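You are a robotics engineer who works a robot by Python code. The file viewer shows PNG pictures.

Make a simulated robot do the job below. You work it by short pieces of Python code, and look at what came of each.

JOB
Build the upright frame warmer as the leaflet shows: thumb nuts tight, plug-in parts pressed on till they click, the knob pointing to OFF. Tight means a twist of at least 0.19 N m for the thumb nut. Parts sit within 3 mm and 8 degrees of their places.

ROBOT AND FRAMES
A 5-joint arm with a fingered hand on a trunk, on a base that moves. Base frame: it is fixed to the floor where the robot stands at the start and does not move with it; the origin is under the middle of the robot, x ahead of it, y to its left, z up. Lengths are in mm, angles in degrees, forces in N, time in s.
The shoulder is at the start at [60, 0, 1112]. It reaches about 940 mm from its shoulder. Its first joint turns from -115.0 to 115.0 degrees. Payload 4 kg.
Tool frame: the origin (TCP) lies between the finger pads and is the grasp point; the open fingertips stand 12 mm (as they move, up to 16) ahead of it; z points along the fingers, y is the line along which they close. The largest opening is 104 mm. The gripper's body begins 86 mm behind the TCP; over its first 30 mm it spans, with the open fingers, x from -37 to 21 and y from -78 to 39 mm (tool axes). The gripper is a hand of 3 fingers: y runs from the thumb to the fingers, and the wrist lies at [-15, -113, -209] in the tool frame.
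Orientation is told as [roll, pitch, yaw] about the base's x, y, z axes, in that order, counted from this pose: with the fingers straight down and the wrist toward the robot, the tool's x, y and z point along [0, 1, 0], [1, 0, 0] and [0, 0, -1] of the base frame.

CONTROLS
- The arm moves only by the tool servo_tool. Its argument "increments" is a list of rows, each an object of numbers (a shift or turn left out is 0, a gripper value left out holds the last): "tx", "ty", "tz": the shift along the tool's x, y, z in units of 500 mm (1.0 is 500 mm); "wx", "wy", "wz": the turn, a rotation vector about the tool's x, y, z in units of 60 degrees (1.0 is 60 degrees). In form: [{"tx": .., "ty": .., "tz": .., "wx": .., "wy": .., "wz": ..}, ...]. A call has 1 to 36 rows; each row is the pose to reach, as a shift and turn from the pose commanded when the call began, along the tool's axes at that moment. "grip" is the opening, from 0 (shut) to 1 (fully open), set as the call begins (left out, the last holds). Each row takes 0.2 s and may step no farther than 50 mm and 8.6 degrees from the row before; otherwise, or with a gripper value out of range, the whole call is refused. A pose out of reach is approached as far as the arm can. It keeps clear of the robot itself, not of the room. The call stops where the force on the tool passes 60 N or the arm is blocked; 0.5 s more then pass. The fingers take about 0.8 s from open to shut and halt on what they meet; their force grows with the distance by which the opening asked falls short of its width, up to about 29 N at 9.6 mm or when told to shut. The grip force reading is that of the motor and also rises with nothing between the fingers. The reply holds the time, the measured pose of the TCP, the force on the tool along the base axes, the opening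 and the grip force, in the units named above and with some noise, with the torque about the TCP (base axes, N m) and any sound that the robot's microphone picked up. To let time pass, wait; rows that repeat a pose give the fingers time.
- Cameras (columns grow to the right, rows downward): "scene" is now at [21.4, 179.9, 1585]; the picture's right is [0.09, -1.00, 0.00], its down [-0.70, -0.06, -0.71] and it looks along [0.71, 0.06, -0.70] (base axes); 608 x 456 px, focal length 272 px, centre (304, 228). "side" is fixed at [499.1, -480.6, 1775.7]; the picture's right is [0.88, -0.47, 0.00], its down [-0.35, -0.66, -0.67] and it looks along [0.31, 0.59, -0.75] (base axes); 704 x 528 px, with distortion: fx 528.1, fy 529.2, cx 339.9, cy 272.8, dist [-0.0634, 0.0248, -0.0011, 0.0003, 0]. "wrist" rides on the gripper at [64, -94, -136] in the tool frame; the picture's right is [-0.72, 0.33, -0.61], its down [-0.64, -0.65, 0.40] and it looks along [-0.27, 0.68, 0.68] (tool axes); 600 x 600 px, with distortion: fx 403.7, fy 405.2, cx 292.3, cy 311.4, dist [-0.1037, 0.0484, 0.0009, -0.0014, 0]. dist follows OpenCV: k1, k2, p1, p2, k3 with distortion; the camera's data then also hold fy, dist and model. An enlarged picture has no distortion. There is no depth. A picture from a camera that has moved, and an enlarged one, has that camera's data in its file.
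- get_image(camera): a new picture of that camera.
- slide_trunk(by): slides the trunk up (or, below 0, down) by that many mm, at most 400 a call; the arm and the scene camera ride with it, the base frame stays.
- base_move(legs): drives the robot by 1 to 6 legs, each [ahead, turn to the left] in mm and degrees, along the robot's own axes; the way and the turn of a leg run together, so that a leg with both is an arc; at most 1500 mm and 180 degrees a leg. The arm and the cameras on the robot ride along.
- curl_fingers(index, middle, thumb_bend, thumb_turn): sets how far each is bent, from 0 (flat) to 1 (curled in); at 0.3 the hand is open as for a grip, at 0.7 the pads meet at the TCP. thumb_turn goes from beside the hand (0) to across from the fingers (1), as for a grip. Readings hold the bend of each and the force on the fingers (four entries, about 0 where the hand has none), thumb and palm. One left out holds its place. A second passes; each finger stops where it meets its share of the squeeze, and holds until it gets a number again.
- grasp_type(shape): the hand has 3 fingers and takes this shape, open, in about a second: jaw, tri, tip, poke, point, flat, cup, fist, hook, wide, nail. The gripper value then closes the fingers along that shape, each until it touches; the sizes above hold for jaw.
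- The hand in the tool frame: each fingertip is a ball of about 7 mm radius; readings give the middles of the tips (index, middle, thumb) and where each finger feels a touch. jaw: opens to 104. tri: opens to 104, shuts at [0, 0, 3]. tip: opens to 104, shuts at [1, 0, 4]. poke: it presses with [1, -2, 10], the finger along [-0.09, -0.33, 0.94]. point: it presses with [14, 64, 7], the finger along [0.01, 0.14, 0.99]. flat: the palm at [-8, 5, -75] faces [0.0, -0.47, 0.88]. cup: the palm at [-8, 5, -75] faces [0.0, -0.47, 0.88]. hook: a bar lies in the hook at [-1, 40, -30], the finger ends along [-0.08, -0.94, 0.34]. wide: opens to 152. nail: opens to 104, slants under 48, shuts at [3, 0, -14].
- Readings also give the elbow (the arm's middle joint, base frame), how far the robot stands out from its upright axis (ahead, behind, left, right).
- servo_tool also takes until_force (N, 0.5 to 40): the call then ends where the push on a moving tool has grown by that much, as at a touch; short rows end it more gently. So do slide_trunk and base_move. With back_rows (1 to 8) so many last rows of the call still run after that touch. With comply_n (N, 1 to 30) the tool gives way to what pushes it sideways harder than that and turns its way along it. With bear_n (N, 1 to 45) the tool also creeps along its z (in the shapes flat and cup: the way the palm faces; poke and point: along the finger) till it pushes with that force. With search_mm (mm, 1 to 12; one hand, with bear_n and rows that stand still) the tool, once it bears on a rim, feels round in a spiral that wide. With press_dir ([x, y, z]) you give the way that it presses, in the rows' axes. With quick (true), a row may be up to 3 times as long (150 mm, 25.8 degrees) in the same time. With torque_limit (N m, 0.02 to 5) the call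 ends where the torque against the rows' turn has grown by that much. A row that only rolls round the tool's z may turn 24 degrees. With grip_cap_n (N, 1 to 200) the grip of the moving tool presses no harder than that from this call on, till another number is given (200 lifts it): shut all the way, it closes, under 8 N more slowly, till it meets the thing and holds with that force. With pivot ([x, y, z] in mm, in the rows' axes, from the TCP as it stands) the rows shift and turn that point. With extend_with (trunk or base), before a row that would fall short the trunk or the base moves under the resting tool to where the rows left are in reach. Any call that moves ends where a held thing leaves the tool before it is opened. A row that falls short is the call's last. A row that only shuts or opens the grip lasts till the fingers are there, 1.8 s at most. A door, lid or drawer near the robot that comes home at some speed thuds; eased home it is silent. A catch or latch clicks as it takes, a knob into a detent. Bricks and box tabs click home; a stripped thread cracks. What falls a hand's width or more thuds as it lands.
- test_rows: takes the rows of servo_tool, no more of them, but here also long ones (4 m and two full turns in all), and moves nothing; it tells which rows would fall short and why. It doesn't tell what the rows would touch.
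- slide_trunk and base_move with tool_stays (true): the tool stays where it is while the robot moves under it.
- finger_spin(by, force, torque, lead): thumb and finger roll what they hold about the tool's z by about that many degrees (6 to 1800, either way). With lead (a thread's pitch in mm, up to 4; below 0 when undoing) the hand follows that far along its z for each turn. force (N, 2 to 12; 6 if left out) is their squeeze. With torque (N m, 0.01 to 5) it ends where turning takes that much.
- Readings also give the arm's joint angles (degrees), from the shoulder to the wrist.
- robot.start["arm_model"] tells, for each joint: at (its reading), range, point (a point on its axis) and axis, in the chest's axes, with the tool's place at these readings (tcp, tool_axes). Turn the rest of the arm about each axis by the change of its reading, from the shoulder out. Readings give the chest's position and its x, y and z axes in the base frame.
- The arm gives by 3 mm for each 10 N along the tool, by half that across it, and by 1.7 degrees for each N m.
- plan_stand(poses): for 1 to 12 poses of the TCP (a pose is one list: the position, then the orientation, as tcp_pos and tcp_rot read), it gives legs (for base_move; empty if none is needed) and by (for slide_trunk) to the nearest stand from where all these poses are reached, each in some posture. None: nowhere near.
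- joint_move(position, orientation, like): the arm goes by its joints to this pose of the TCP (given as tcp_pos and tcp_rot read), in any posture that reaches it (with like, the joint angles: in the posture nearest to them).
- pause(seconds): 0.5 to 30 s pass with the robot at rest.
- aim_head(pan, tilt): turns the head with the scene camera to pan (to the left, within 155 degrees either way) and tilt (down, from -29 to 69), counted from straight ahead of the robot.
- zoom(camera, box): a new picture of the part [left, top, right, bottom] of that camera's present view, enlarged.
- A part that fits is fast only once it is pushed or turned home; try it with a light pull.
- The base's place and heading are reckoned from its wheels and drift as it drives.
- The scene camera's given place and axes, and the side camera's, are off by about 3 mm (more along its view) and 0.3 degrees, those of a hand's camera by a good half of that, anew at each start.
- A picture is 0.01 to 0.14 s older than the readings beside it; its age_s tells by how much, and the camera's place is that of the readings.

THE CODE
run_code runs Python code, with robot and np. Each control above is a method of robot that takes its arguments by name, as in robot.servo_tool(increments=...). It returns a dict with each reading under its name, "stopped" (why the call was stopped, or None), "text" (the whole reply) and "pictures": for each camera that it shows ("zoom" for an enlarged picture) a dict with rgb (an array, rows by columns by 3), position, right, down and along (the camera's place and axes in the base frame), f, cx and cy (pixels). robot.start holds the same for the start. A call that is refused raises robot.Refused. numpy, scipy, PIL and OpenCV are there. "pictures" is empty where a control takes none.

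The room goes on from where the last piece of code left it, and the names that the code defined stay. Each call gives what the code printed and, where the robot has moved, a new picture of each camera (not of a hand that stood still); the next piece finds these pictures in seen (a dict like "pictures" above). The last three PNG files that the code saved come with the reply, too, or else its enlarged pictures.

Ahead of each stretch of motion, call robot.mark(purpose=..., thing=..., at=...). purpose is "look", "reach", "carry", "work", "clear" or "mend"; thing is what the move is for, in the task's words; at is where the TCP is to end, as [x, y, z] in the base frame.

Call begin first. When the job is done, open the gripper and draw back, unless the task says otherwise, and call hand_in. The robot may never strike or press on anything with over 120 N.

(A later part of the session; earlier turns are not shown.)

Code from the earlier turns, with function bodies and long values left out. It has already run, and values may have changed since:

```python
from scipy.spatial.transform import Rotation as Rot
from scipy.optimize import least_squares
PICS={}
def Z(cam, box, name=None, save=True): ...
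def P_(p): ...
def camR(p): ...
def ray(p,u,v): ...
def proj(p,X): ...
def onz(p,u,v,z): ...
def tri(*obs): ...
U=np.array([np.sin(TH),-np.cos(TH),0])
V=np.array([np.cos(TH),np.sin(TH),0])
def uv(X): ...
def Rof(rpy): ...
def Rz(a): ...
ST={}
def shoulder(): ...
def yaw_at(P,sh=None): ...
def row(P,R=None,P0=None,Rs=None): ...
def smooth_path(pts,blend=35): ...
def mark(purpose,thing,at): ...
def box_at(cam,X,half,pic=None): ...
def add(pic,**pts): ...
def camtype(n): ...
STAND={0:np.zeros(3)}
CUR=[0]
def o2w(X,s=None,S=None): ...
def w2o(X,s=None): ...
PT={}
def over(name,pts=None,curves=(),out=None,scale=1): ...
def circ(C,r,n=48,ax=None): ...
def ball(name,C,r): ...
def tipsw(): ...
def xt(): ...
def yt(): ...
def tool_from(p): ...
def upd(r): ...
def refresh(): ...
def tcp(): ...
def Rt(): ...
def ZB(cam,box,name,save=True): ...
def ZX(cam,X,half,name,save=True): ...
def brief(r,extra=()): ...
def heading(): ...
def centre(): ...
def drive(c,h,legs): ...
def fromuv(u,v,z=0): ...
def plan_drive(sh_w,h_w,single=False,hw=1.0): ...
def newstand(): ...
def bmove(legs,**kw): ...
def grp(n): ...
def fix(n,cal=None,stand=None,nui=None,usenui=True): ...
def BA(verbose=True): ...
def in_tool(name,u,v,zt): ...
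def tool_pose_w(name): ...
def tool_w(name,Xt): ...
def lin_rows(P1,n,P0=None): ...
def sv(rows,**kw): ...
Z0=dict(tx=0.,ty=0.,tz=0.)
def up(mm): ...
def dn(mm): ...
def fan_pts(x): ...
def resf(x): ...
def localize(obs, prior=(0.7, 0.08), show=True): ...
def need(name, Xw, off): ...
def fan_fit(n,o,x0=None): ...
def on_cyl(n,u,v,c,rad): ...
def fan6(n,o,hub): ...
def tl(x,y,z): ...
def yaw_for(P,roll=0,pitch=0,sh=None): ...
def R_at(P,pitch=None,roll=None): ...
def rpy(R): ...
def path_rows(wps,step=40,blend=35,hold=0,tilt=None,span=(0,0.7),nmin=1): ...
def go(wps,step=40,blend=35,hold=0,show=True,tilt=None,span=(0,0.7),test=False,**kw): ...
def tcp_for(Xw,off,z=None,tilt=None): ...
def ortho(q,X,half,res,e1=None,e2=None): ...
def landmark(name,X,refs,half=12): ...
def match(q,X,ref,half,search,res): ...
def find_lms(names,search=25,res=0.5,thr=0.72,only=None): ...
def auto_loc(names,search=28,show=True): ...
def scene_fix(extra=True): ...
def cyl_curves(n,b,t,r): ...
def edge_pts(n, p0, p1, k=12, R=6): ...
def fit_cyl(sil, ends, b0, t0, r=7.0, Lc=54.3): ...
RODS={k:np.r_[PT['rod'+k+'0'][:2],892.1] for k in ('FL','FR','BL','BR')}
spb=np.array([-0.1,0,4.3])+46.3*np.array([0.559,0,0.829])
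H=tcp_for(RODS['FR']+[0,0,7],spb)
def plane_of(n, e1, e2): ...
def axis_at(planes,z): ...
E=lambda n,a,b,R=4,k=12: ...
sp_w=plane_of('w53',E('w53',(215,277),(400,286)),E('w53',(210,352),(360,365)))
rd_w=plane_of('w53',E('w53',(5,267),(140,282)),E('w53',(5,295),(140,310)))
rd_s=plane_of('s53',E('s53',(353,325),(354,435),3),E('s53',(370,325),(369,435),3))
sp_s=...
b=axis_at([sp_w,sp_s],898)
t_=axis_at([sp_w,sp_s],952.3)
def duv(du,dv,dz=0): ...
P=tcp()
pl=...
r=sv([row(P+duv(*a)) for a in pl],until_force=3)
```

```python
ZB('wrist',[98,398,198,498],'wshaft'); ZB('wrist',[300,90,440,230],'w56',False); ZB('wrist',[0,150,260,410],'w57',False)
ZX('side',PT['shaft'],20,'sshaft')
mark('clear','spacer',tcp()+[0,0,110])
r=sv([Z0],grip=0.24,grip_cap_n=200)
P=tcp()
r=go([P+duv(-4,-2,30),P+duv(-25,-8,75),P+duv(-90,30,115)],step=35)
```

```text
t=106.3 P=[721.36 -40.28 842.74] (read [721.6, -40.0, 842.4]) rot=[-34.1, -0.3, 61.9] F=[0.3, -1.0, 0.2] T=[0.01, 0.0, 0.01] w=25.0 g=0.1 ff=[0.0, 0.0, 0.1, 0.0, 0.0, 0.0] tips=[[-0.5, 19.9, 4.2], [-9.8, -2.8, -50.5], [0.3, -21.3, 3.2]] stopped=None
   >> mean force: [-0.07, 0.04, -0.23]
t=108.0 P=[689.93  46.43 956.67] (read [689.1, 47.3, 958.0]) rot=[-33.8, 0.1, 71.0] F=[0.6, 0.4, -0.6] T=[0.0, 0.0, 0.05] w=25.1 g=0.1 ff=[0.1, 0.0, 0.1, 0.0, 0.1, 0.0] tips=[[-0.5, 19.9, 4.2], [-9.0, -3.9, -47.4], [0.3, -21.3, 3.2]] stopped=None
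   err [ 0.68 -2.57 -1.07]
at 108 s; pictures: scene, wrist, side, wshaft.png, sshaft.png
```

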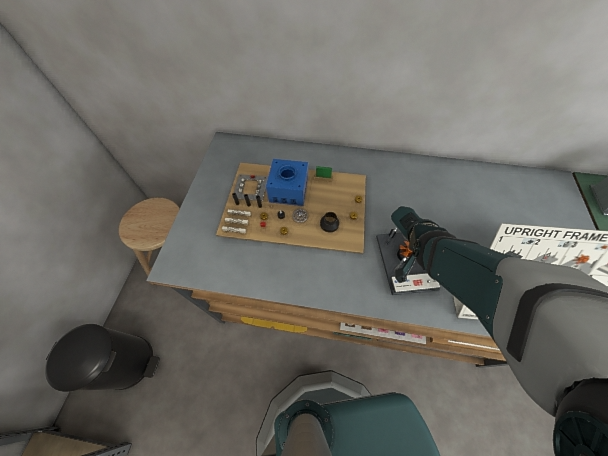

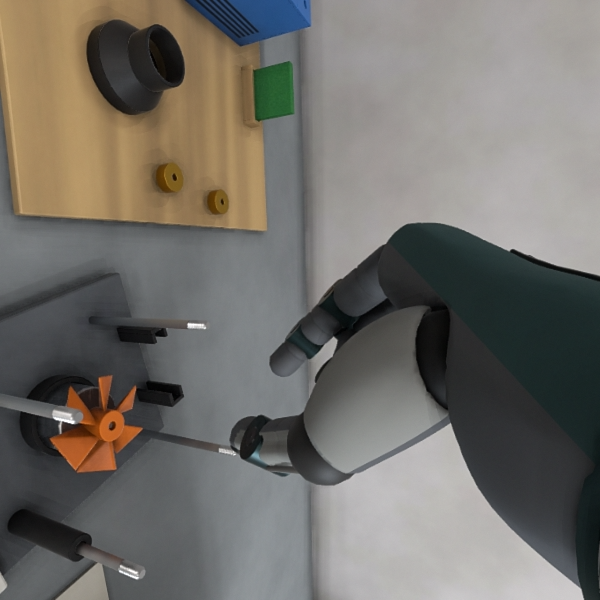

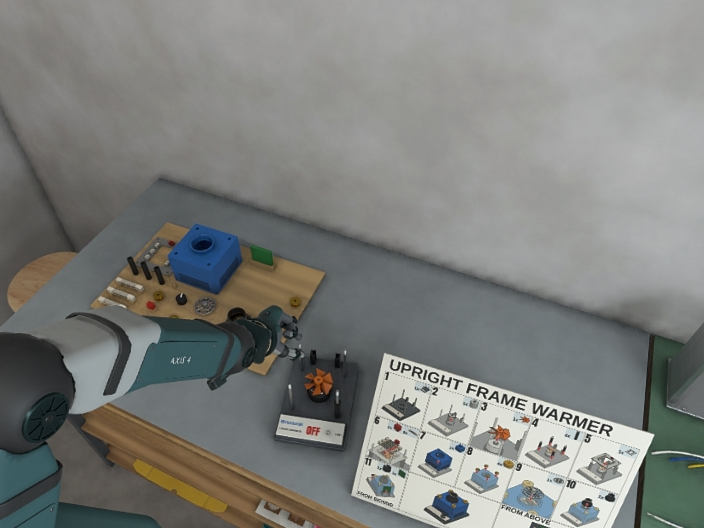

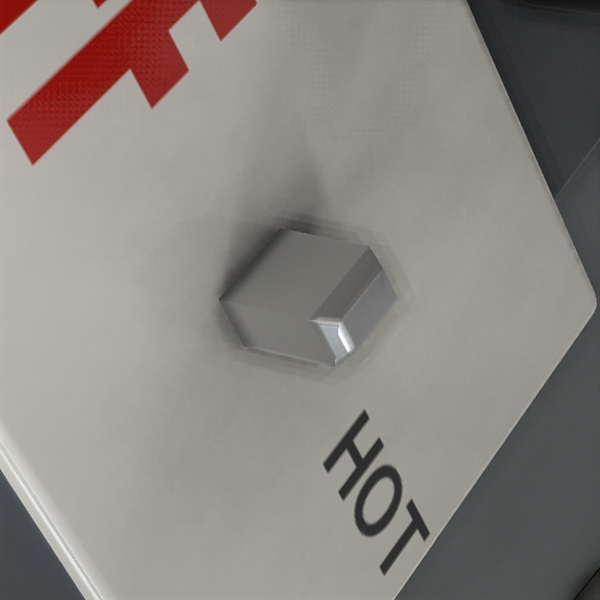

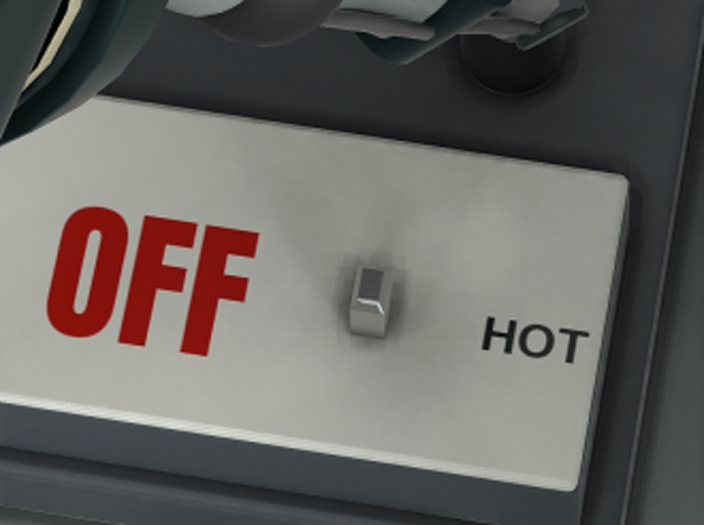

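```python
mark('reach','spacer',w2o(PT['sp3']))
lg=plan_drive(fromuv(125,-12),-42)
def hand_track(legs):
    c0,h0=centre(),heading(); rel=Rz(-h0)@(tcp()-np.r_[c0,0]); c,h=c0,h0; out=[]
    for L,t in legs:
        for i in range(4):
            c,h,_=drive(c,h,[[L/4,t/4]]); out.append(uv(o2w(np.r_[c,0]+Rz(h)@rel))[:2].round())
    return np.array(out)
print(hand_track(lg).tolist())
```

```text
legs [[-110.8, -30.91], [-110.8, 24.33]] end heading -42.5 centre uv [ 65.84 -21.71] max v -18.3
[[449.0, 543.0], [497.0, 510.0], [540.0, 471.0], [578.0, 426.0], [500.0, 472.0], [419.0, 509.0], [333.0, 538.0], [246.0, 557.0]]
at 108 s; pictures: none, as the robot has not moved
```

```python
def arm_at(j1,r_,z):
    a=np.radians(heading()+j1)+np.arcsin(15.1/r_); s=shoulder(); return np.array([s[0]+r_*np.cos(a),s[1]+r_*np.sin(a),z])
r=go([arm_at(95,715,940)],tilt=[0,0],step=40,span=(0,1))
r=upd(robot.grasp_type(shape='jaw'))
print(hand_track(lg).tolist())
r=bmove(lg); scene_fix()
```

```text
t=110.6 P=[554.23 352.69 943.02] (read [554.2, 354.3, 942.5]) rot=[0.0, -0.1, 59.3] F=[0.3, 0.8, -0.2] T=[0.01, -0.01, 0.02] w=25.1 g=0.1 ff=[0.0, 0.0, 0.1, 0.1, 0.0, 0.0] tips=[[-0.5, 19.9, 4.2], [-9.0, -3.9, -47.4], [0.3, -21.3, 3.2]] stopped=None
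   err [-1.14  0.66  3.02]
[[139.0, 669.0], [206.0, 676.0], [275.0, 675.0], [342.0, 664.0], [241.0, 684.0], [138.0, 692.0], [35.0, 690.0], [-68.0, 677.0]]
t=115.4 P=[506.08 466.78 943.5 ] (read [506.1, 466.1, 942.4]) rot=[-0.1, -0.1, 51.4] F=[-0.3, 0.0, 0.0] T=[0.0, -0.04, 0.01] w=95.2 g=0.1 ff=[0.0, 0.0, 0.0, 0.0, 0.0, 0.0] tips=[[5.9, 58.4, 3.2], [-10.9, 58.9, 3.6], [0.0, -59.2, 1.1]] stopped=None joint angles=[-95.2, 49.0, 0.0, 72.8, 0.0, 21.1, -0.1] robot x, y, heading=[26.1, -58.3, -43.9]
   shoulder uv [ 128.59  -10.39 1110.93] heading -43.91418453872917
stand [-3.61  5.39  0.52] n 14 res {'nut1': 0.1, 'pBL': 0.1, 'pfuse': 0.3, 'pR2': 0.1, 'fuse': 0.4, 'nut3': 0.2, 'nut4': 0.2, 'bBR': 0.5, 'bBL': 0.5, 'fholder': 0.8, 'Brez': 0.6, 'OFF': 1.0}
   shoulder uv [ 120.56  -10.14 1110.93] heading -43.39
at 117 s; pictures: scene, wrist, side, 376_zoom.png, 378_zoom.png
```

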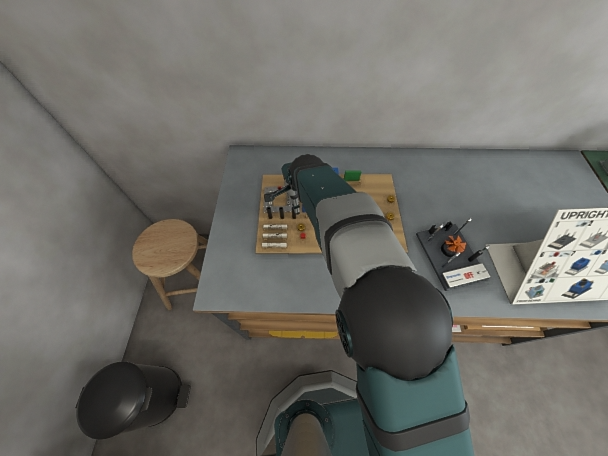

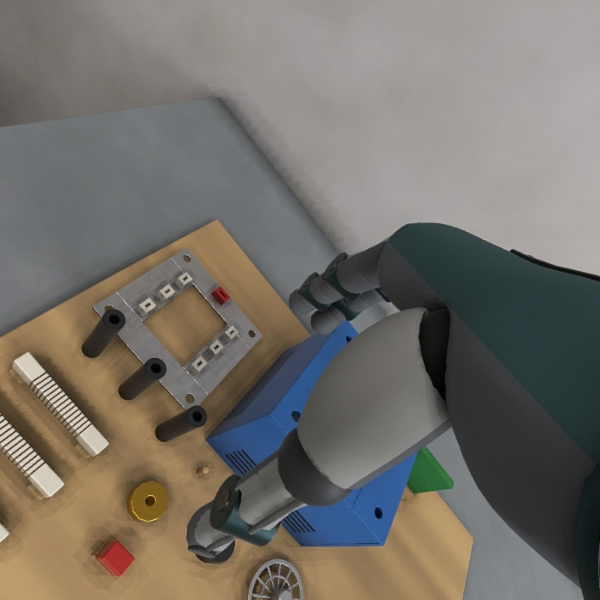

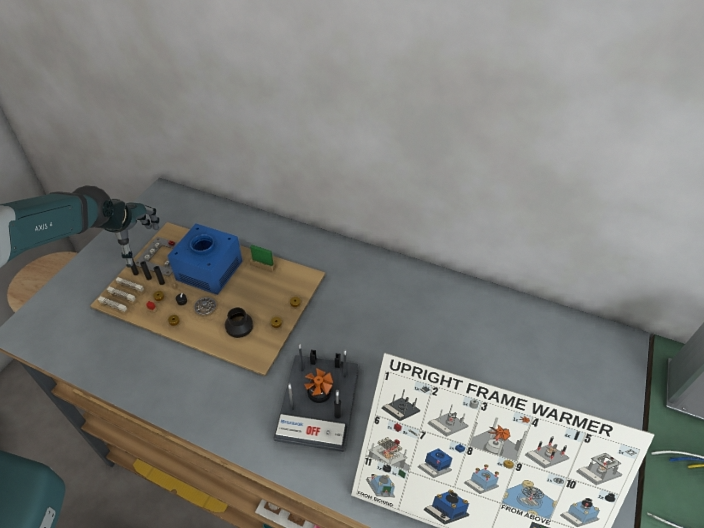

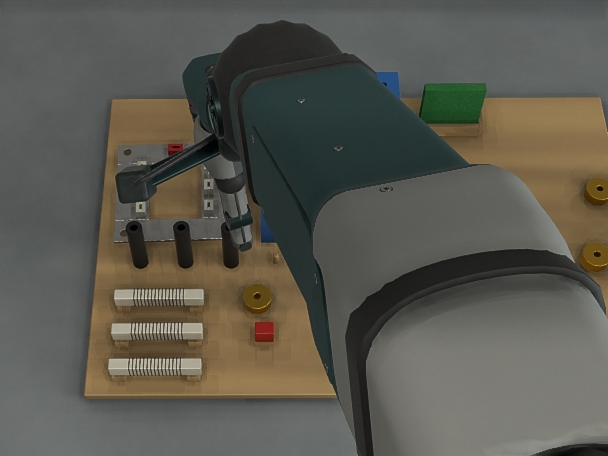

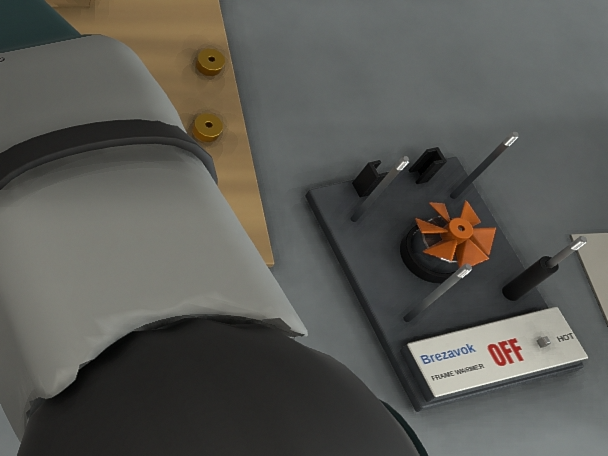

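```python
ZB('wrist',[85,235,275,425],'wplate'); ZB('wrist',[0,340,220,560],'wbars2'); ZX('scene',fromuv(-110,650,800),50.7,'cbars')
for k in ('sp1','sp2','sp3','pBL','pBR','pFR'): print(k,proj(fix('wplate'),PT[k]))
```

```text
sp1 [ 92.97 271.  ]
sp2 [224.   422.77]
sp3 [351.88 570.15]
pBL [321.94  83.42]
pBR [523.47 314.  ]
pFR [329.84 514.3 ]
at 121 s; pictures: wplate.png, wbars2.png, cbars.png
```

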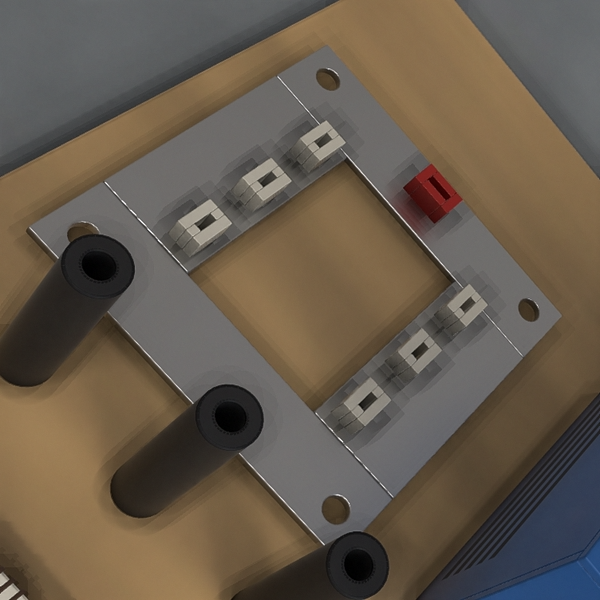

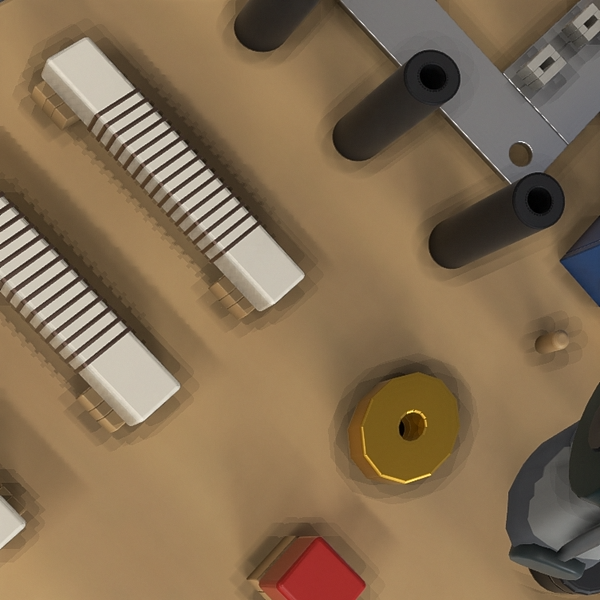

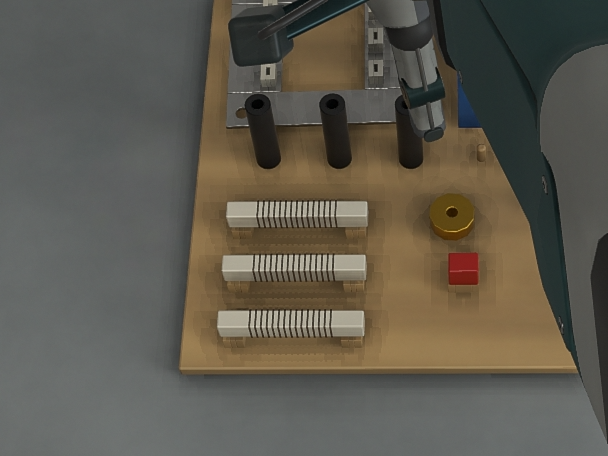

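```python
localize([('wplate','pBL',328,79),('wplate','pBR',529,310),('wplate','pFR',336,509),('wplate','sp1',98,266),('wplate','sp2',229,417),('wbars2','nut1',413,425)],prior=(1.5,0.1))
X=onz(fix('wplate'),357,565,840.3); print(X-PT['sp3'])
SPO=[-2.0,1.5,3.7]
def aim(name,Xw,off):
    # TCP (odometry) that brings tool point off onto Xw, with the pose error seen in picture name taken out
    P,R=tool_pose_w(name); e=P-o2w(PICS[name]['tcp'],PICS[name]['stand'])
    return tcp_for(np.array(Xw,float)-e,off)
G=aim('wplate',X-[0,0,9],SPO)
r=go([G+[0,0,55],G],step=30,grip=0.26,hold=2,blend=25)
ZB('wrist',[160,300,340,480],'w58')
```

```text
pose error [-0.63 -0.9  -0.39 -0.04  0.12 -0.  ] px [-1.31  0.44 -1.11 -0.32 -0.78 -0.08  1.7  -0.76  1.31 -0.36 -0.89  1.78]
[-0.21 -0.25 -0.01]
t=124.5 P=[516.41 475.58 834.41] (read [516.0, 475.4, 833.7]) rot=[-0.1, -0.1, 51.4] F=[-0.1, 0.5, 0.0] T=[-0.01, -0.01, 0.01] w=28.8 g=0.2 ff=[0.1, 0.0, 0.0, 0.0, 0.1, 0.0] tips=[[5.8, 20.4, 4.3], [-10.7, 21.8, 3.9], [0.6, -20.8, 2.7]] stopped=None
   >> mean force: [-0.11, 0.09, 0.05]
   err [-0.69 -1.72 -1.24]
at 124 s; pictures: scene, wrist, side, w58.png
```

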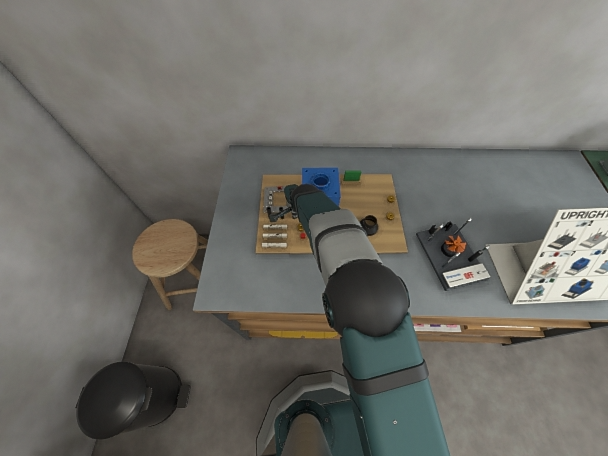

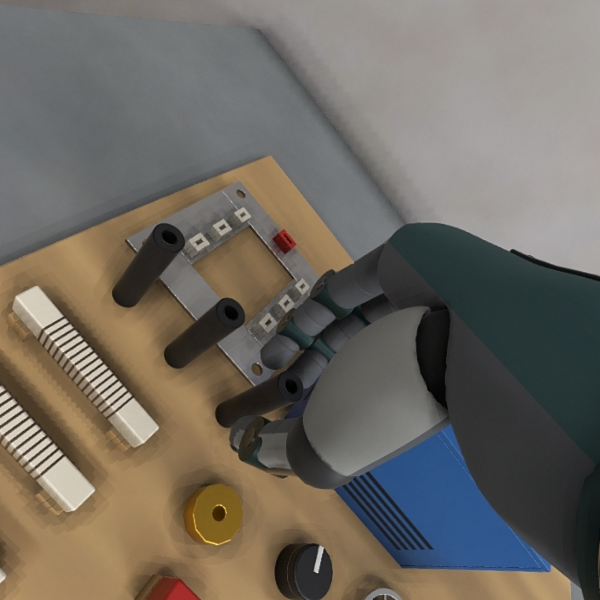

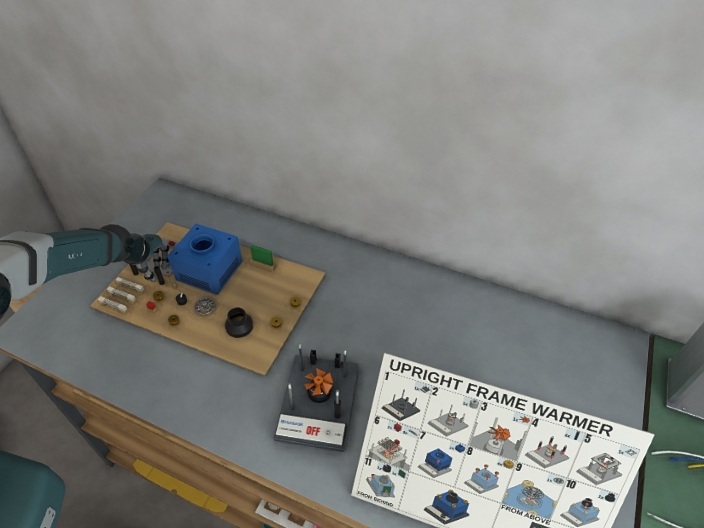

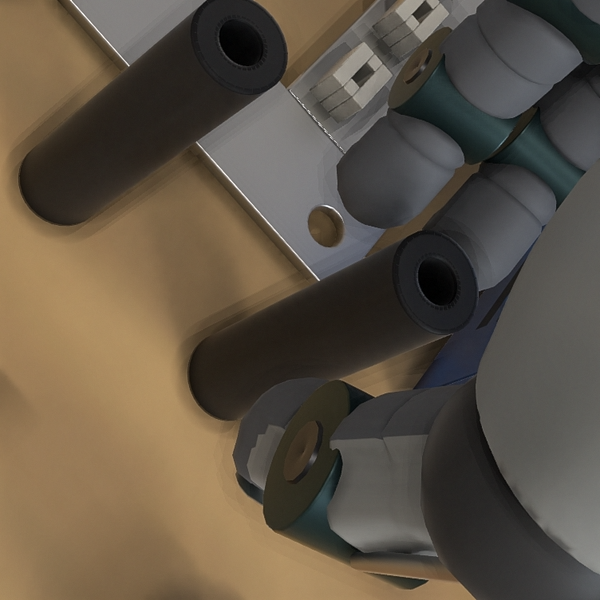

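```python
localize([('w58','sp3',437,282),('w58','sp2',241,44),('w58','pFR',326,226)],prior=(1.5,0.1))
d=need('w58',PT['sp3']-[0,0,9],SPO); print('off',Rt().T@d)
d[2]=0
if np.linalg.norm(d)>0.8: r=sv([row(tcp()+d)])
r=sv([Z0],grip=0.0,grip_cap_n=8)
mark('carry','spacer',w2o(RODS['BR'])-[0,0,50])
r=go([tcp()+[0,0,30]],step=14)
ZB('wrist',[160,300,340,480],'w59')
```

```text
pose error [-0.8   0.88 -0.22 -0.01  0.04  0.  ] px [ 0.3  -0.53  0.4  -0.22 -1.19  0.9 ]
off [-0.64  0.62 -0.89]
t=125.1 P=[516.93 475.54 833.5 ] (read [516.5, 475.0, 833.4]) rot=[0.3, 0.3, 50.6] F=[0.4, -0.3, 0.0] T=[0.0, 0.03, 0.01] w=28.6 g=0.0 ff=[0.0, 0.0, 0.0, 0.0, 0.1, 0.0] tips=[[5.8, 20.4, 4.3], [-10.7, 21.8, 3.9], [0.0, -21.8, 2.5]] stopped=None
t=126.4 P=[517.36 475.96 833.93] (read [517.9, 475.7, 834.1]) rot=[0.3, 0.3, 50.6] F=[0.5, 0.4, 0.1] T=[-0.01, 0.01, -0.01] w=4.9 g=6.2 ff=[3.8, 2.2, 0.1, 0.0, 5.4, 0.0] tips=[[5.6, 8.0, 4.7], [-11.1, 8.5, 4.1], [0.0, -11.3, 2.5]] stopped=None
   >> mean force: [0.24, 0.06, -0.16]
   >> touch: [[2.5, 5.4, 3.9], [-7.8, 4.5, 4.3], [0.7, -6.3, 3.3]]
t=127.7 P=[516.38 473.98 864.44] (read [517.2, 474.6, 864.1]) rot=[0.0, 0.0, 50.8] F=[-0.3, -0.3, -0.5] T=[0.01, 0.02, 0.04] w=5.1 g=7.6 ff=[4.1, 3.1, 0.0, 0.0, 6.0, 0.1] tips=[[5.6, 8.0, 4.7], [-11.1, 8.5, 4.1], [0.0, -11.3, 2.5]] stopped=None
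   >> touch: [[2.8, 4.3, 4.5], [-6.4, 4.8, 3.7], [0.5, -6.3, 3.5]]
   err [-0.98 -1.98  0.51]
at 128 s; pictures: scene, wrist, side, w59.png
```

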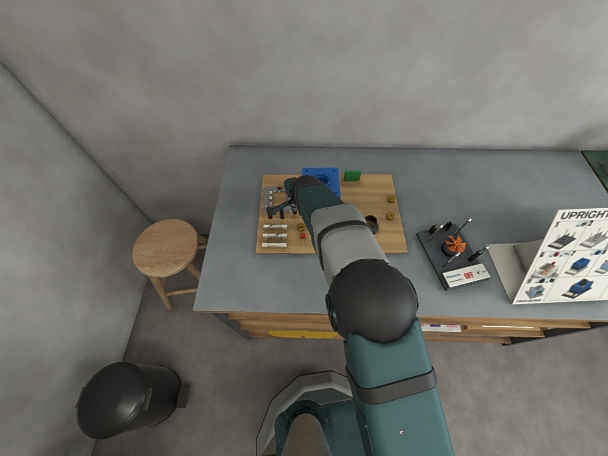

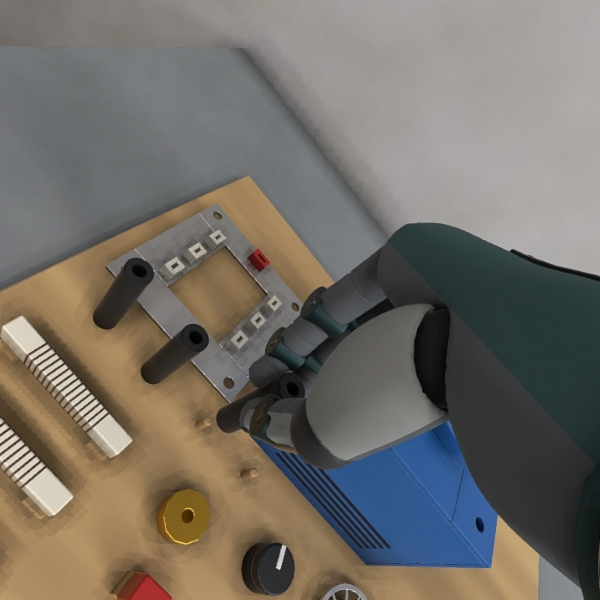

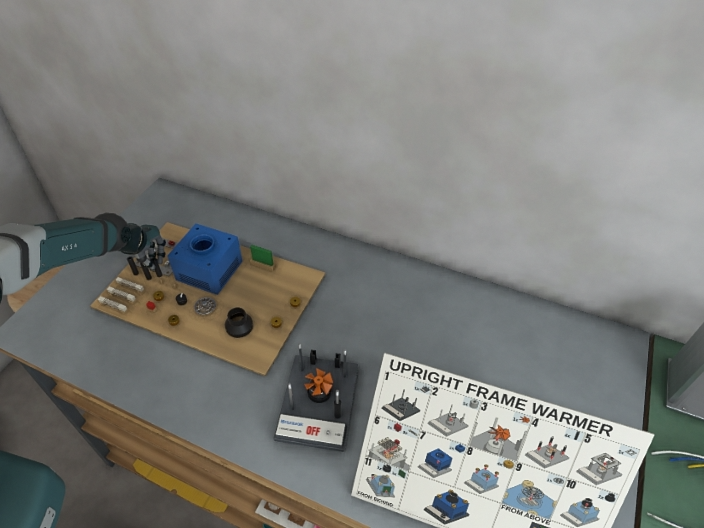

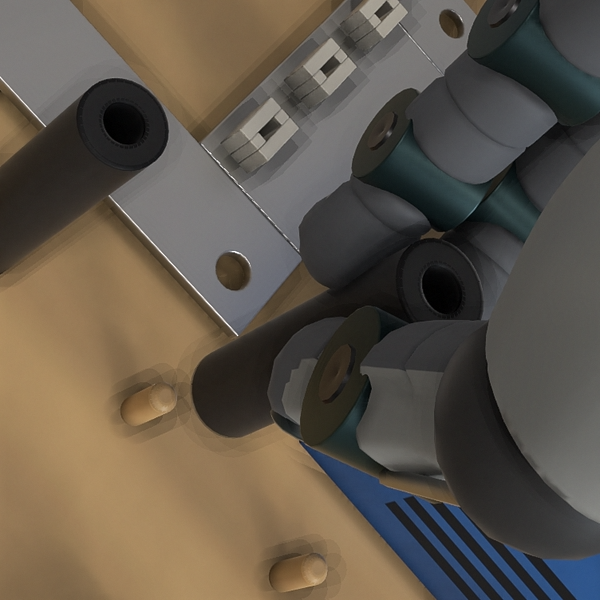

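```python
print(ST['chest position'],ST['robot x, y, heading'],ST['joint angles'],yaw_for(tcp()),rpy(Rt()))
def rowd(d):
    P0=tcp(); Ra=R_at(P0); Rb=R_at(P0+d); t=Rt().T@np.array(d,float)/500; w=np.degrees(Rot.from_matrix(Ra.T@Rb).as_rotvec())/60
    return dict(tx=float(t[0]),ty=float(t[1]),tz=float(t[2]),wx=float(w[0]),wy=float(w[1]),wz=float(w[2]))
top=in_tool('w59',443,289,-6.3); print(top)
def spacer_to(rod,top):
    H=tcp_for(RODS[rod]+[0,0,7],[top[0],top[1],48]); P=tcp()
    r=go([[P[0]-12,P[1]-15,950],[H[0],H[1],H[2]+16],H],step=42,blend=50,hold=1)
    print(ST['chest position'],ST['robot x, y, heading'],ST['joint angles'])
spacer_to('BR',top)
ZB('wrist',[150,320,330,500],'w60'); ZX('side',RODS['BR']+[0,0,5],58.7,'s60')
```

```text
[25.6, -59.8, 1110.9] [26.2, -58.4, -43.9] [-94.9, 58.9, 0.0, 67.7, 0.0, 16.3, 0.2] 50.93593271838565 [ 0.09  0.03 50.8 ]
[-3.82  1.7  -6.3 ]
t=131.5 P=[784.12  31.61 947.54] (read [783.7, 32.7, 946.2]) rot=[0.0, -0.3, 9.4] F=[0.9, 0.4, 0.3] T=[-0.02, -0.02, 0.0] w=5.6 g=7.6 ff=[4.9, 3.8, 0.0, 0.0, 7.2, 0.0] tips=[[5.6, 8.0, 4.7], [-11.1, 8.5, 4.1], [0.0, -11.3, 2.5]] stopped=None
   >> touch: [[2.9, 3.8, 4.7], [-7.4, 4.9, 3.9], [0.4, -6.0, 3.6]]
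   err [2.03 4.2  0.44]
[25.4, -59.9, 1110.9] [26.2, -58.4, -43.9] [-53.4, 50.4, 0.0, 69.4, 0.0, 22.9, 0.1]
at 132 s; pictures: scene, wrist, side, w60.png, s60.png
```

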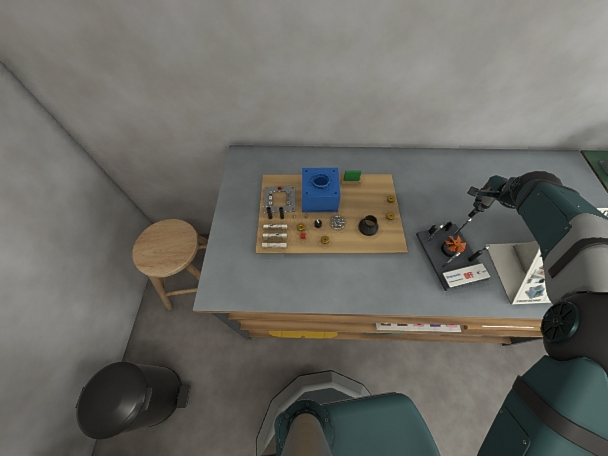

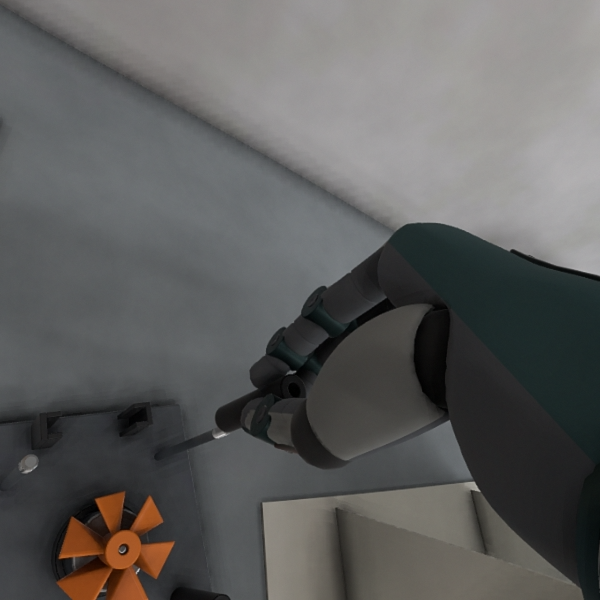

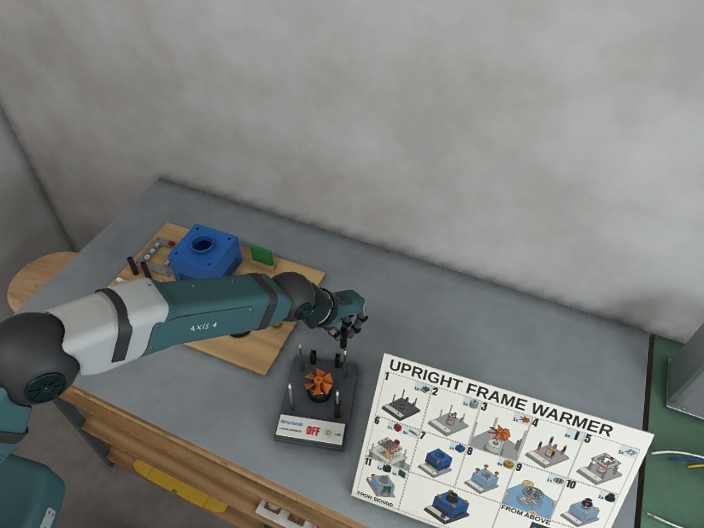

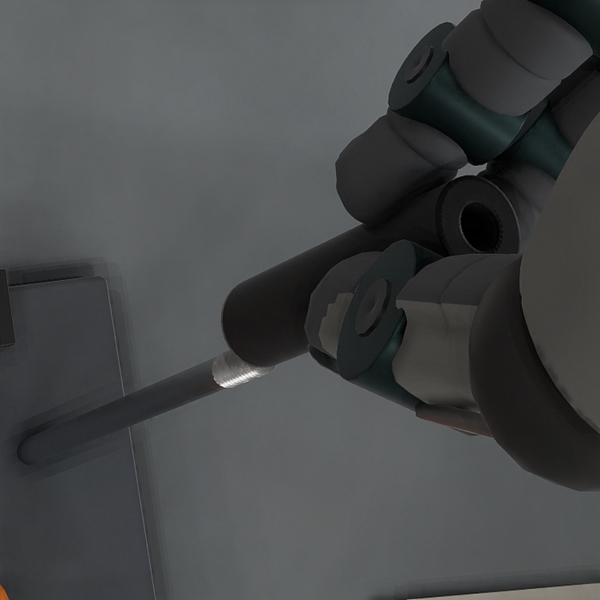

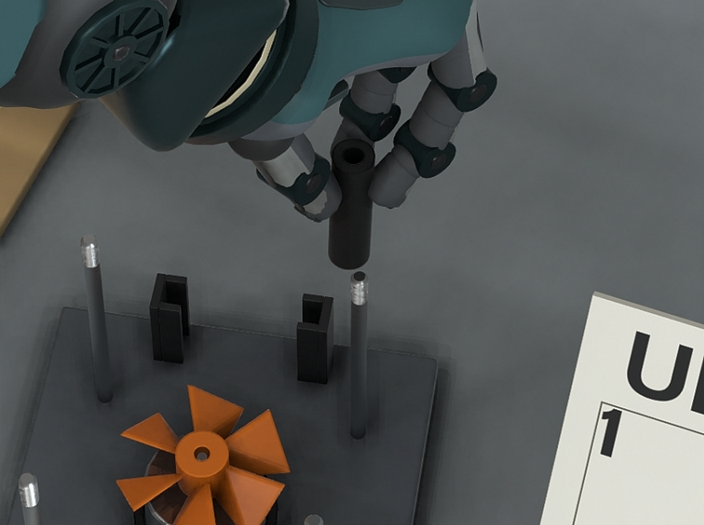

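```python
sp_w=plane_of('w60',E('w60',(240,285),(355,228)),np.r_[E('w60',(270,365),(303,351),4,6),E('w60',(270,365),(303,351),4,6)])
rd_w=plane_of('w60',E('w60',(40,434),(205,362)),E('w60',(45,461),(215,391)))
rd_s=plane_of('s60',E('s60',(351,310),(350,430),3),E('s60',(367,310),(365,430),3))
sp_s=plane_of('s60',E('s60',(330,222),(329,250),3,8),E('s60',(372,212),(370,250),3,8))
def plane_pt(n,e1,e2,pt):
    # axis plane from the middle of two outline points near the foot and the centre of the top face
    a=ray(fix(n),*e1)[1]+ray(fix(n),*e2)[1]; b=ray(fix(n),*pt)[1]; nn=np.cross(a,b); return nn/np.linalg.norm(nn),fix(n)['position']
def foot(n,pts,top,z0):
    # centre of the lower end from points on its outline (radius 7), at height z0
    W=np.array([onz(fix(n),*p,z0) for p in pts]); s=least_squares(lambda c:np.linalg.norm(W[:,:2]-c,axis=1)-7,top[:2]); return np.r_[s.x,z0]
T_=tri((fix('w60'),481,227),(fix('s60'),353,156)); print('top',uv(T_[0]),T_[1])
for z in (899,945): print(z,'spacer',uv(axis_at([sp_w,sp_s],z)),'rod',uv(axis_at([rd_w,rd_s],z)))
sp_s2=plane_pt('s60',(329,249),(370,251),(353,156)); sp_w2=plane_pt('w60',(233,289),(272,364),(481,227))
print(uv(axis_at([sp_w2,sp_s2],899)),uv(RODS['BR']))
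b=axis_at([sp_w2,sp_s2],T_[0][2]-54.3)
over('s60',curves=cyl_curves('s60',b,T_[0],7),out='b',scale=1.5); over('w60',curves=cyl_curves('w60',b,T_[0],7),out='a')
```

```text
top [461.53 632.33 956.24] [0.28 0.28]
899 spacer [459.94 632.27 899.  ] rod [465.02 629.23 899.  ]
945 spacer [461.05 632.56 945.  ] rod [464.92 629.14 945.  ]
[460.31 632.29 899.  ] [464.98 629.94 892.1 ]
at 132 s; pictures: b.png, a.png
```

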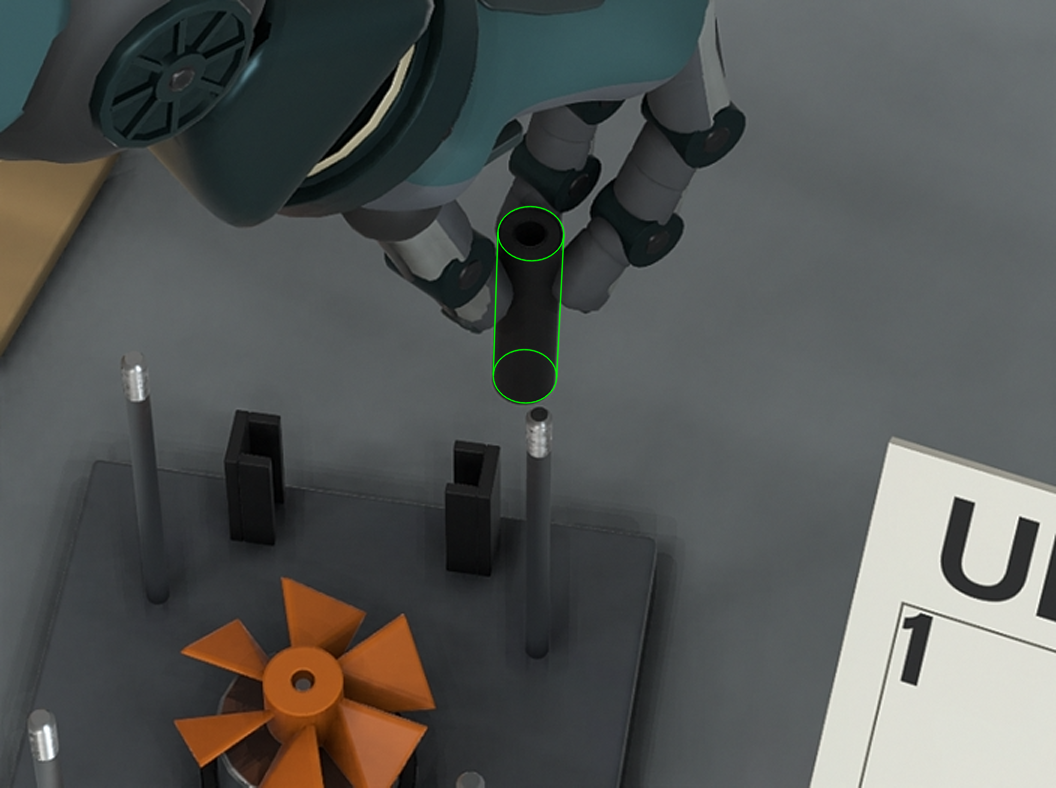

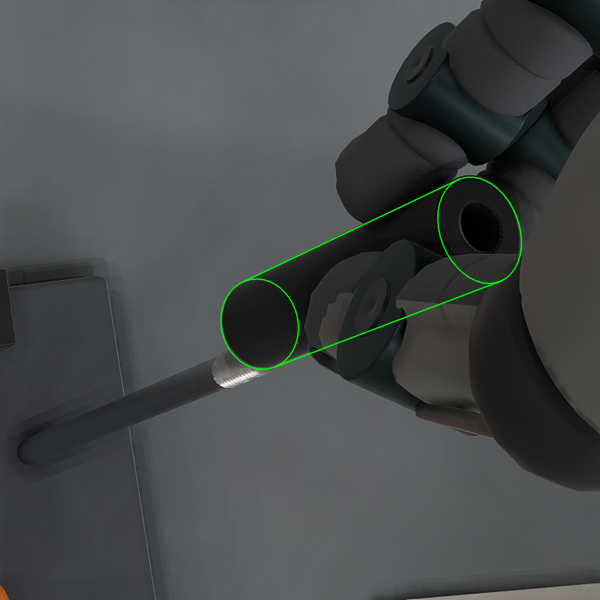

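```python
def slide_spacer(c1,c2,gap,travel):
    P=tcp(); c1=np.array(c1); c2=np.array(c2); mark('work','spacer',P+duv(*c2,-travel))
    pl=[(*c1,-(gap-7) if gap>8 else -0.5),(*c1,-(gap-3)),(*c1,-(gap+1)),(*c1,-(gap+5))]+[(*(c1+(c2-c1)*f),-(gap+z)) for f,z in ((.2,11),(.6,19),(1,28))]
    pl+=[(*c2,-z) for z in np.r_[np.arange(gap+40,travel-6,12),travel-4,travel,travel+4]]
    r=sv([rowd(duv(*a)) for a in pl],until_force=3.5); print('down',P[2]-tcp()[2],'of',travel); return P[2]-tcp()[2]
dz=slide_spacer((4.8,-3.1),(3.7,-3.2),9.8,109.2)
ZX('side',RODS['BR']-[0,0,50],58.7,'s61')
```

```text
t=137.0 P=[784.11  25.3  837.91] (read [783.1, 26.5, 839.0]) rot=[0.0, -0.3, 8.9] F=[-1.3, -0.2, 2.5] T=[0.02, 0.01, -0.02] w=4.0 g=8.1 ff=[4.1, 4.5, 0.0, 0.0, 7.1, 0.0] tips=[[7.4, 7.0, 3.3], [-11.5, 8.6, 3.1], [0.1, -11.8, 3.4]] stopped=stopped in row 15: the force on the tool changed by as much as was asked; the commanded pose now lies on the row's line, as far along as the tool got
   >> touch: [[3.0, 3.2, 4.2], [-8.1, 4.0, 3.8], [-0.5, -5.9, 3.3]]
   >> stopped in row 15: the force on the tool changed by as much as was asked; the commanded pose now lies on the row's line, as far along as the tool got
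down 109.62155274250563 of 109.2
at 137 s; pictures: scene, wrist, side, s61.png
```

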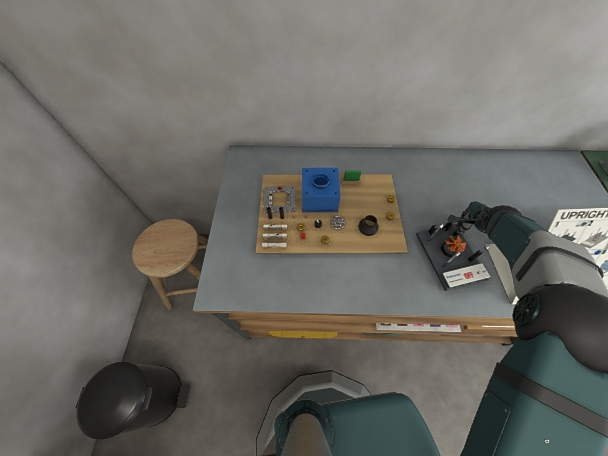

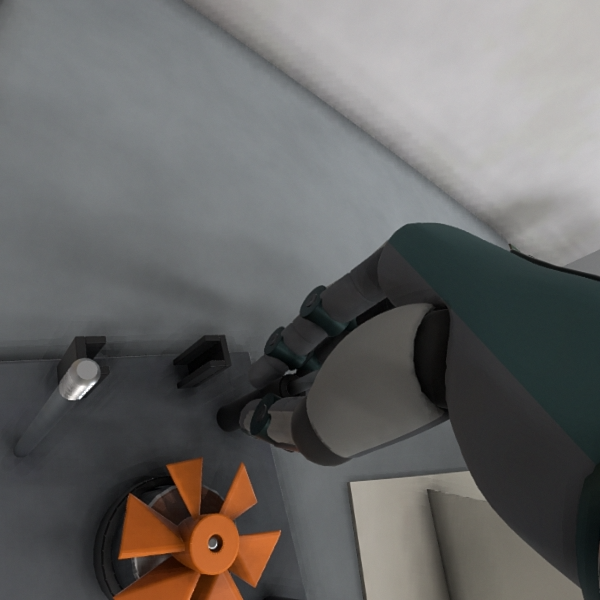

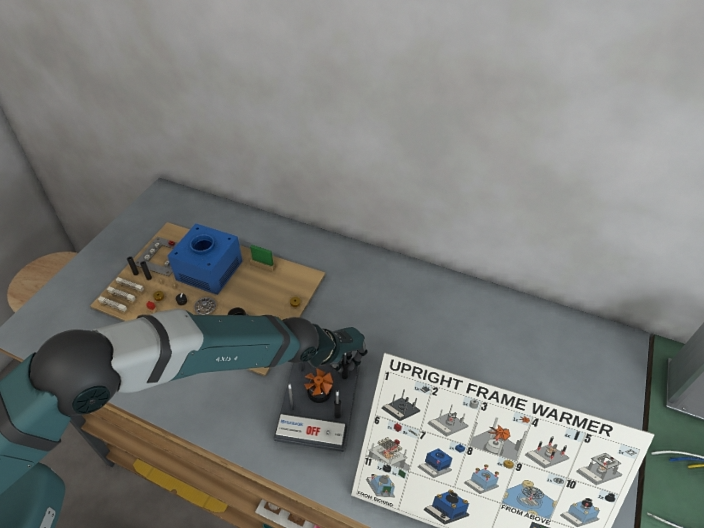

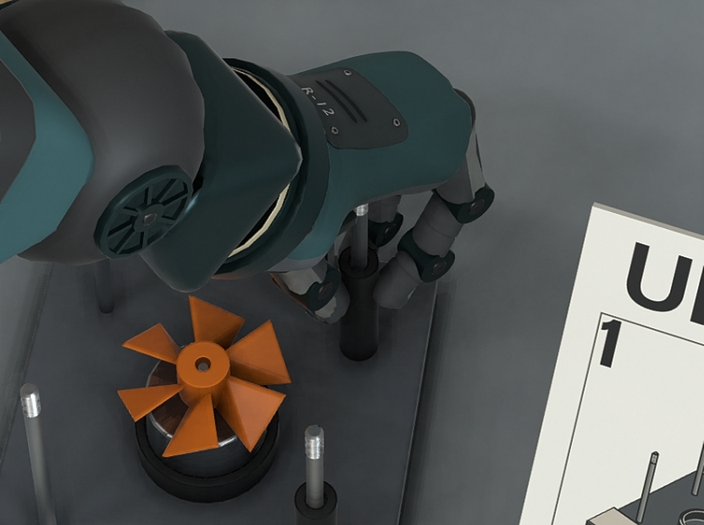

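```python
def to_spacer(k):
    mark('clear','spacer',tcp()+[0,0,90])
    r=upd(robot.servo_tool(increments=[Z0],grip=0.26,grip_cap_n=200))
    G=aim('w58',PT[k]-[0,0,9],SPO); P=tcp(); mark('reach','spacer',G)
    r=go([P+[0,0,92],[G[0],G[1],925],G+[0,0,28]],step=42,blend=28,hold=1)
to_spacer('sp2')
ZB('wrist',[110,230,360,480],'w62')
for k in ('sp1','sp2','pFR','pFL','pBL','pBR'): print(k,proj(fix('w62'),PT[k]))
```

```text
t=142.4 P=[491.16 508.05 865.18] (read [492.3, 508.1, 864.8]) rot=[0.2, 0.2, 53.9] F=[-0.6, 0.4, 0.4] T=[0.01, 0.01, -0.01] w=23.7 g=0.1 ff=[0.0, 0.0, 0.1, 0.0, 0.0, 0.0] tips=[[6.0, 20.4, 4.0], [-11.8, 21.4, 4.6], [-0.7, -21.9, 3.3]] stopped=None
   err [-1.39  0.79  1.83]
sp1 [221.82 256.54]
sp2 [341.97 410.75]
pFR [386.44 484.56]
pFL [165.79 221.47]
pBL [360.28  82.52]
pBR [529.78 295.05]
at 142 s; pictures: scene, wrist, side, w62.png
```

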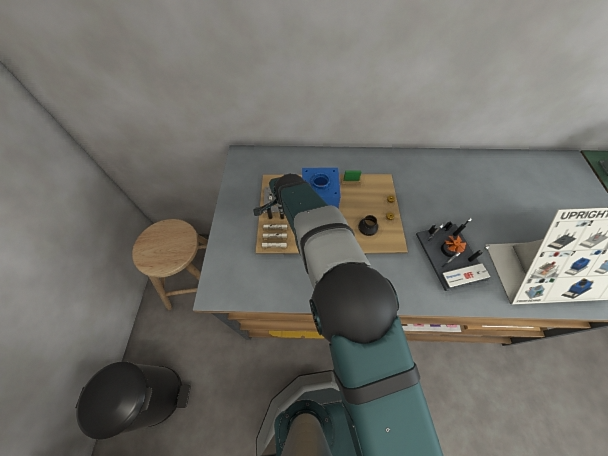

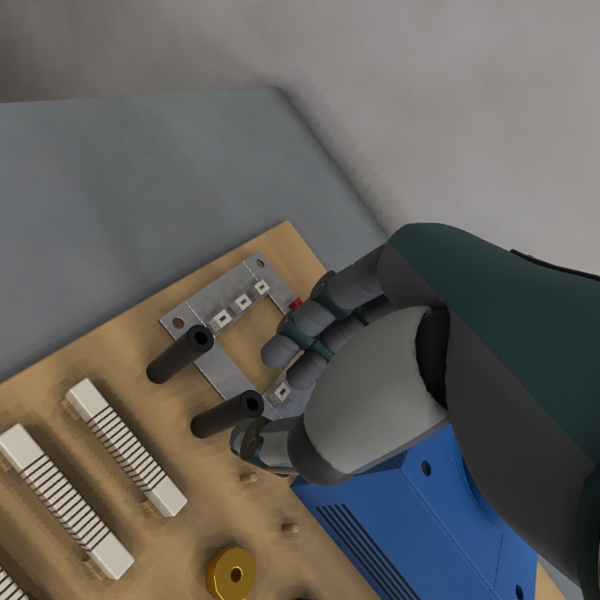

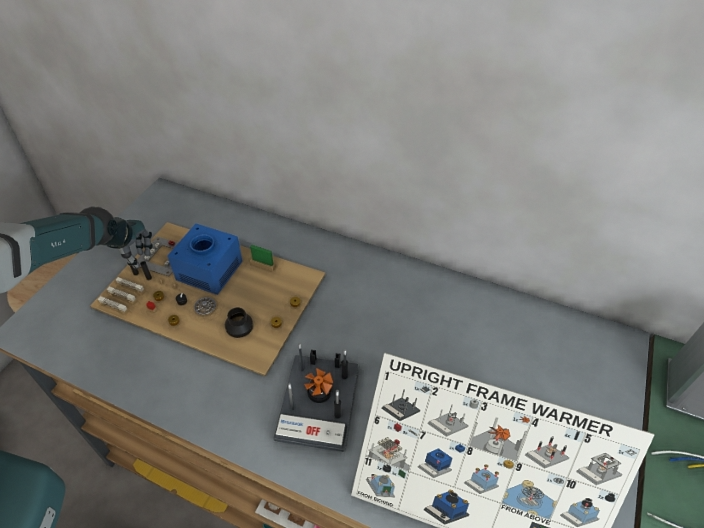

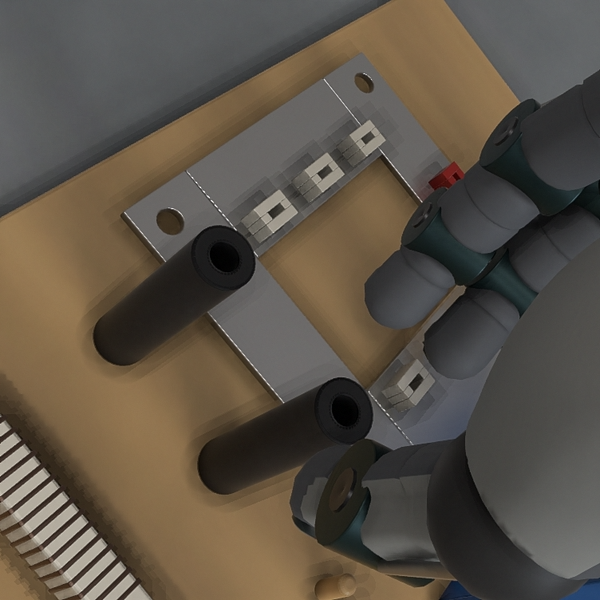

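```python
localize([('w62','sp2',344,410),('w62','sp1',224,257),('w62','pFL',170,221),('w62','pBL',364,83)],prior=(1.5,0.1))
def grab_spacer(pic,k,rod):
    d=need(pic,PT[k]-[0,0,9],SPO); print('shift',d)
    r=sv([rowd(d*[1,1,0.35]),rowd(d*[1,1,0.8]),rowd(d)])
    r=sv([Z0],grip=0.0,grip_cap_n=8)
    ff=r['finger forces']
    if min(ff[0],ff[1],ff[4])<1: print('grip not on three fingers'); return False
    mark('carry','spacer',w2o(RODS[rod])-[0,0,50])
    H=tcp_for(RODS[rod]+[0,0,8],[-2.8,1.2,48]); P=tcp()
    r=go([P+[0,0,14]],step=14,show=False); P=tcp()
    r=go([P+[0,0,110],[H[0],H[1],H[2]+16],H],step=42,blend=45,hold=1); return True
if grab_spacer('w62','sp2','BL'):
    ZB('wrist',[150,320,330,500],'w63'); ZX('side',RODS['BL']+[0,0,5],58.7,'s63'); ZX('scene',RODS['BL']+[0,0,5],50.7,'c63')
```

```text
pose error [-0.55 -0.11  0.17 -0.03  0.05  0.05] px [ 0.73  0.32  1.04 -0.54 -1.3   0.43 -1.5  -0.2 ]
shift [  1.2    0.17 -30.19]
t=143.3 P=[494.23 507.28 835.05] (read [494.0, 508.1, 835.1]) rot=[0.1, 0.3, 53.8] F=[0.0, -0.5, -0.5] T=[0.02, 0.02, 0.0] w=23.7 g=0.0 ff=[0.0, 0.0, 0.1, 0.1, 0.0, 0.0] tips=[[6.0, 20.4, 4.0], [-11.8, 21.4, 4.6], [-0.7, -21.9, 3.3]] stopped=None
t=144.6 P=[494.41 507.59 834.95] (read [494.2, 508.3, 835.0]) rot=[0.1, 0.2, 53.8] F=[0.4, 0.2, -0.5] T=[0.0, 0.0, -0.01] w=4.6 g=5.9 ff=[4.9, 0.5, 0.0, 0.0, 5.1, 0.0] tips=[[6.2, 10.6, 5.0], [-10.7, 7.6, 2.6], [-0.4, -10.9, 3.1]] stopped=None
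   >> mean force: [-0.09, 0.03, 0.01]
   >> touch: [[4.8, 7.4, 4.7], [-4.7, 4.7, 3.2], [1.0, -6.0, 3.0]]
grip not on three fingers
at 145 s; pictures: scene, wrist, side
```

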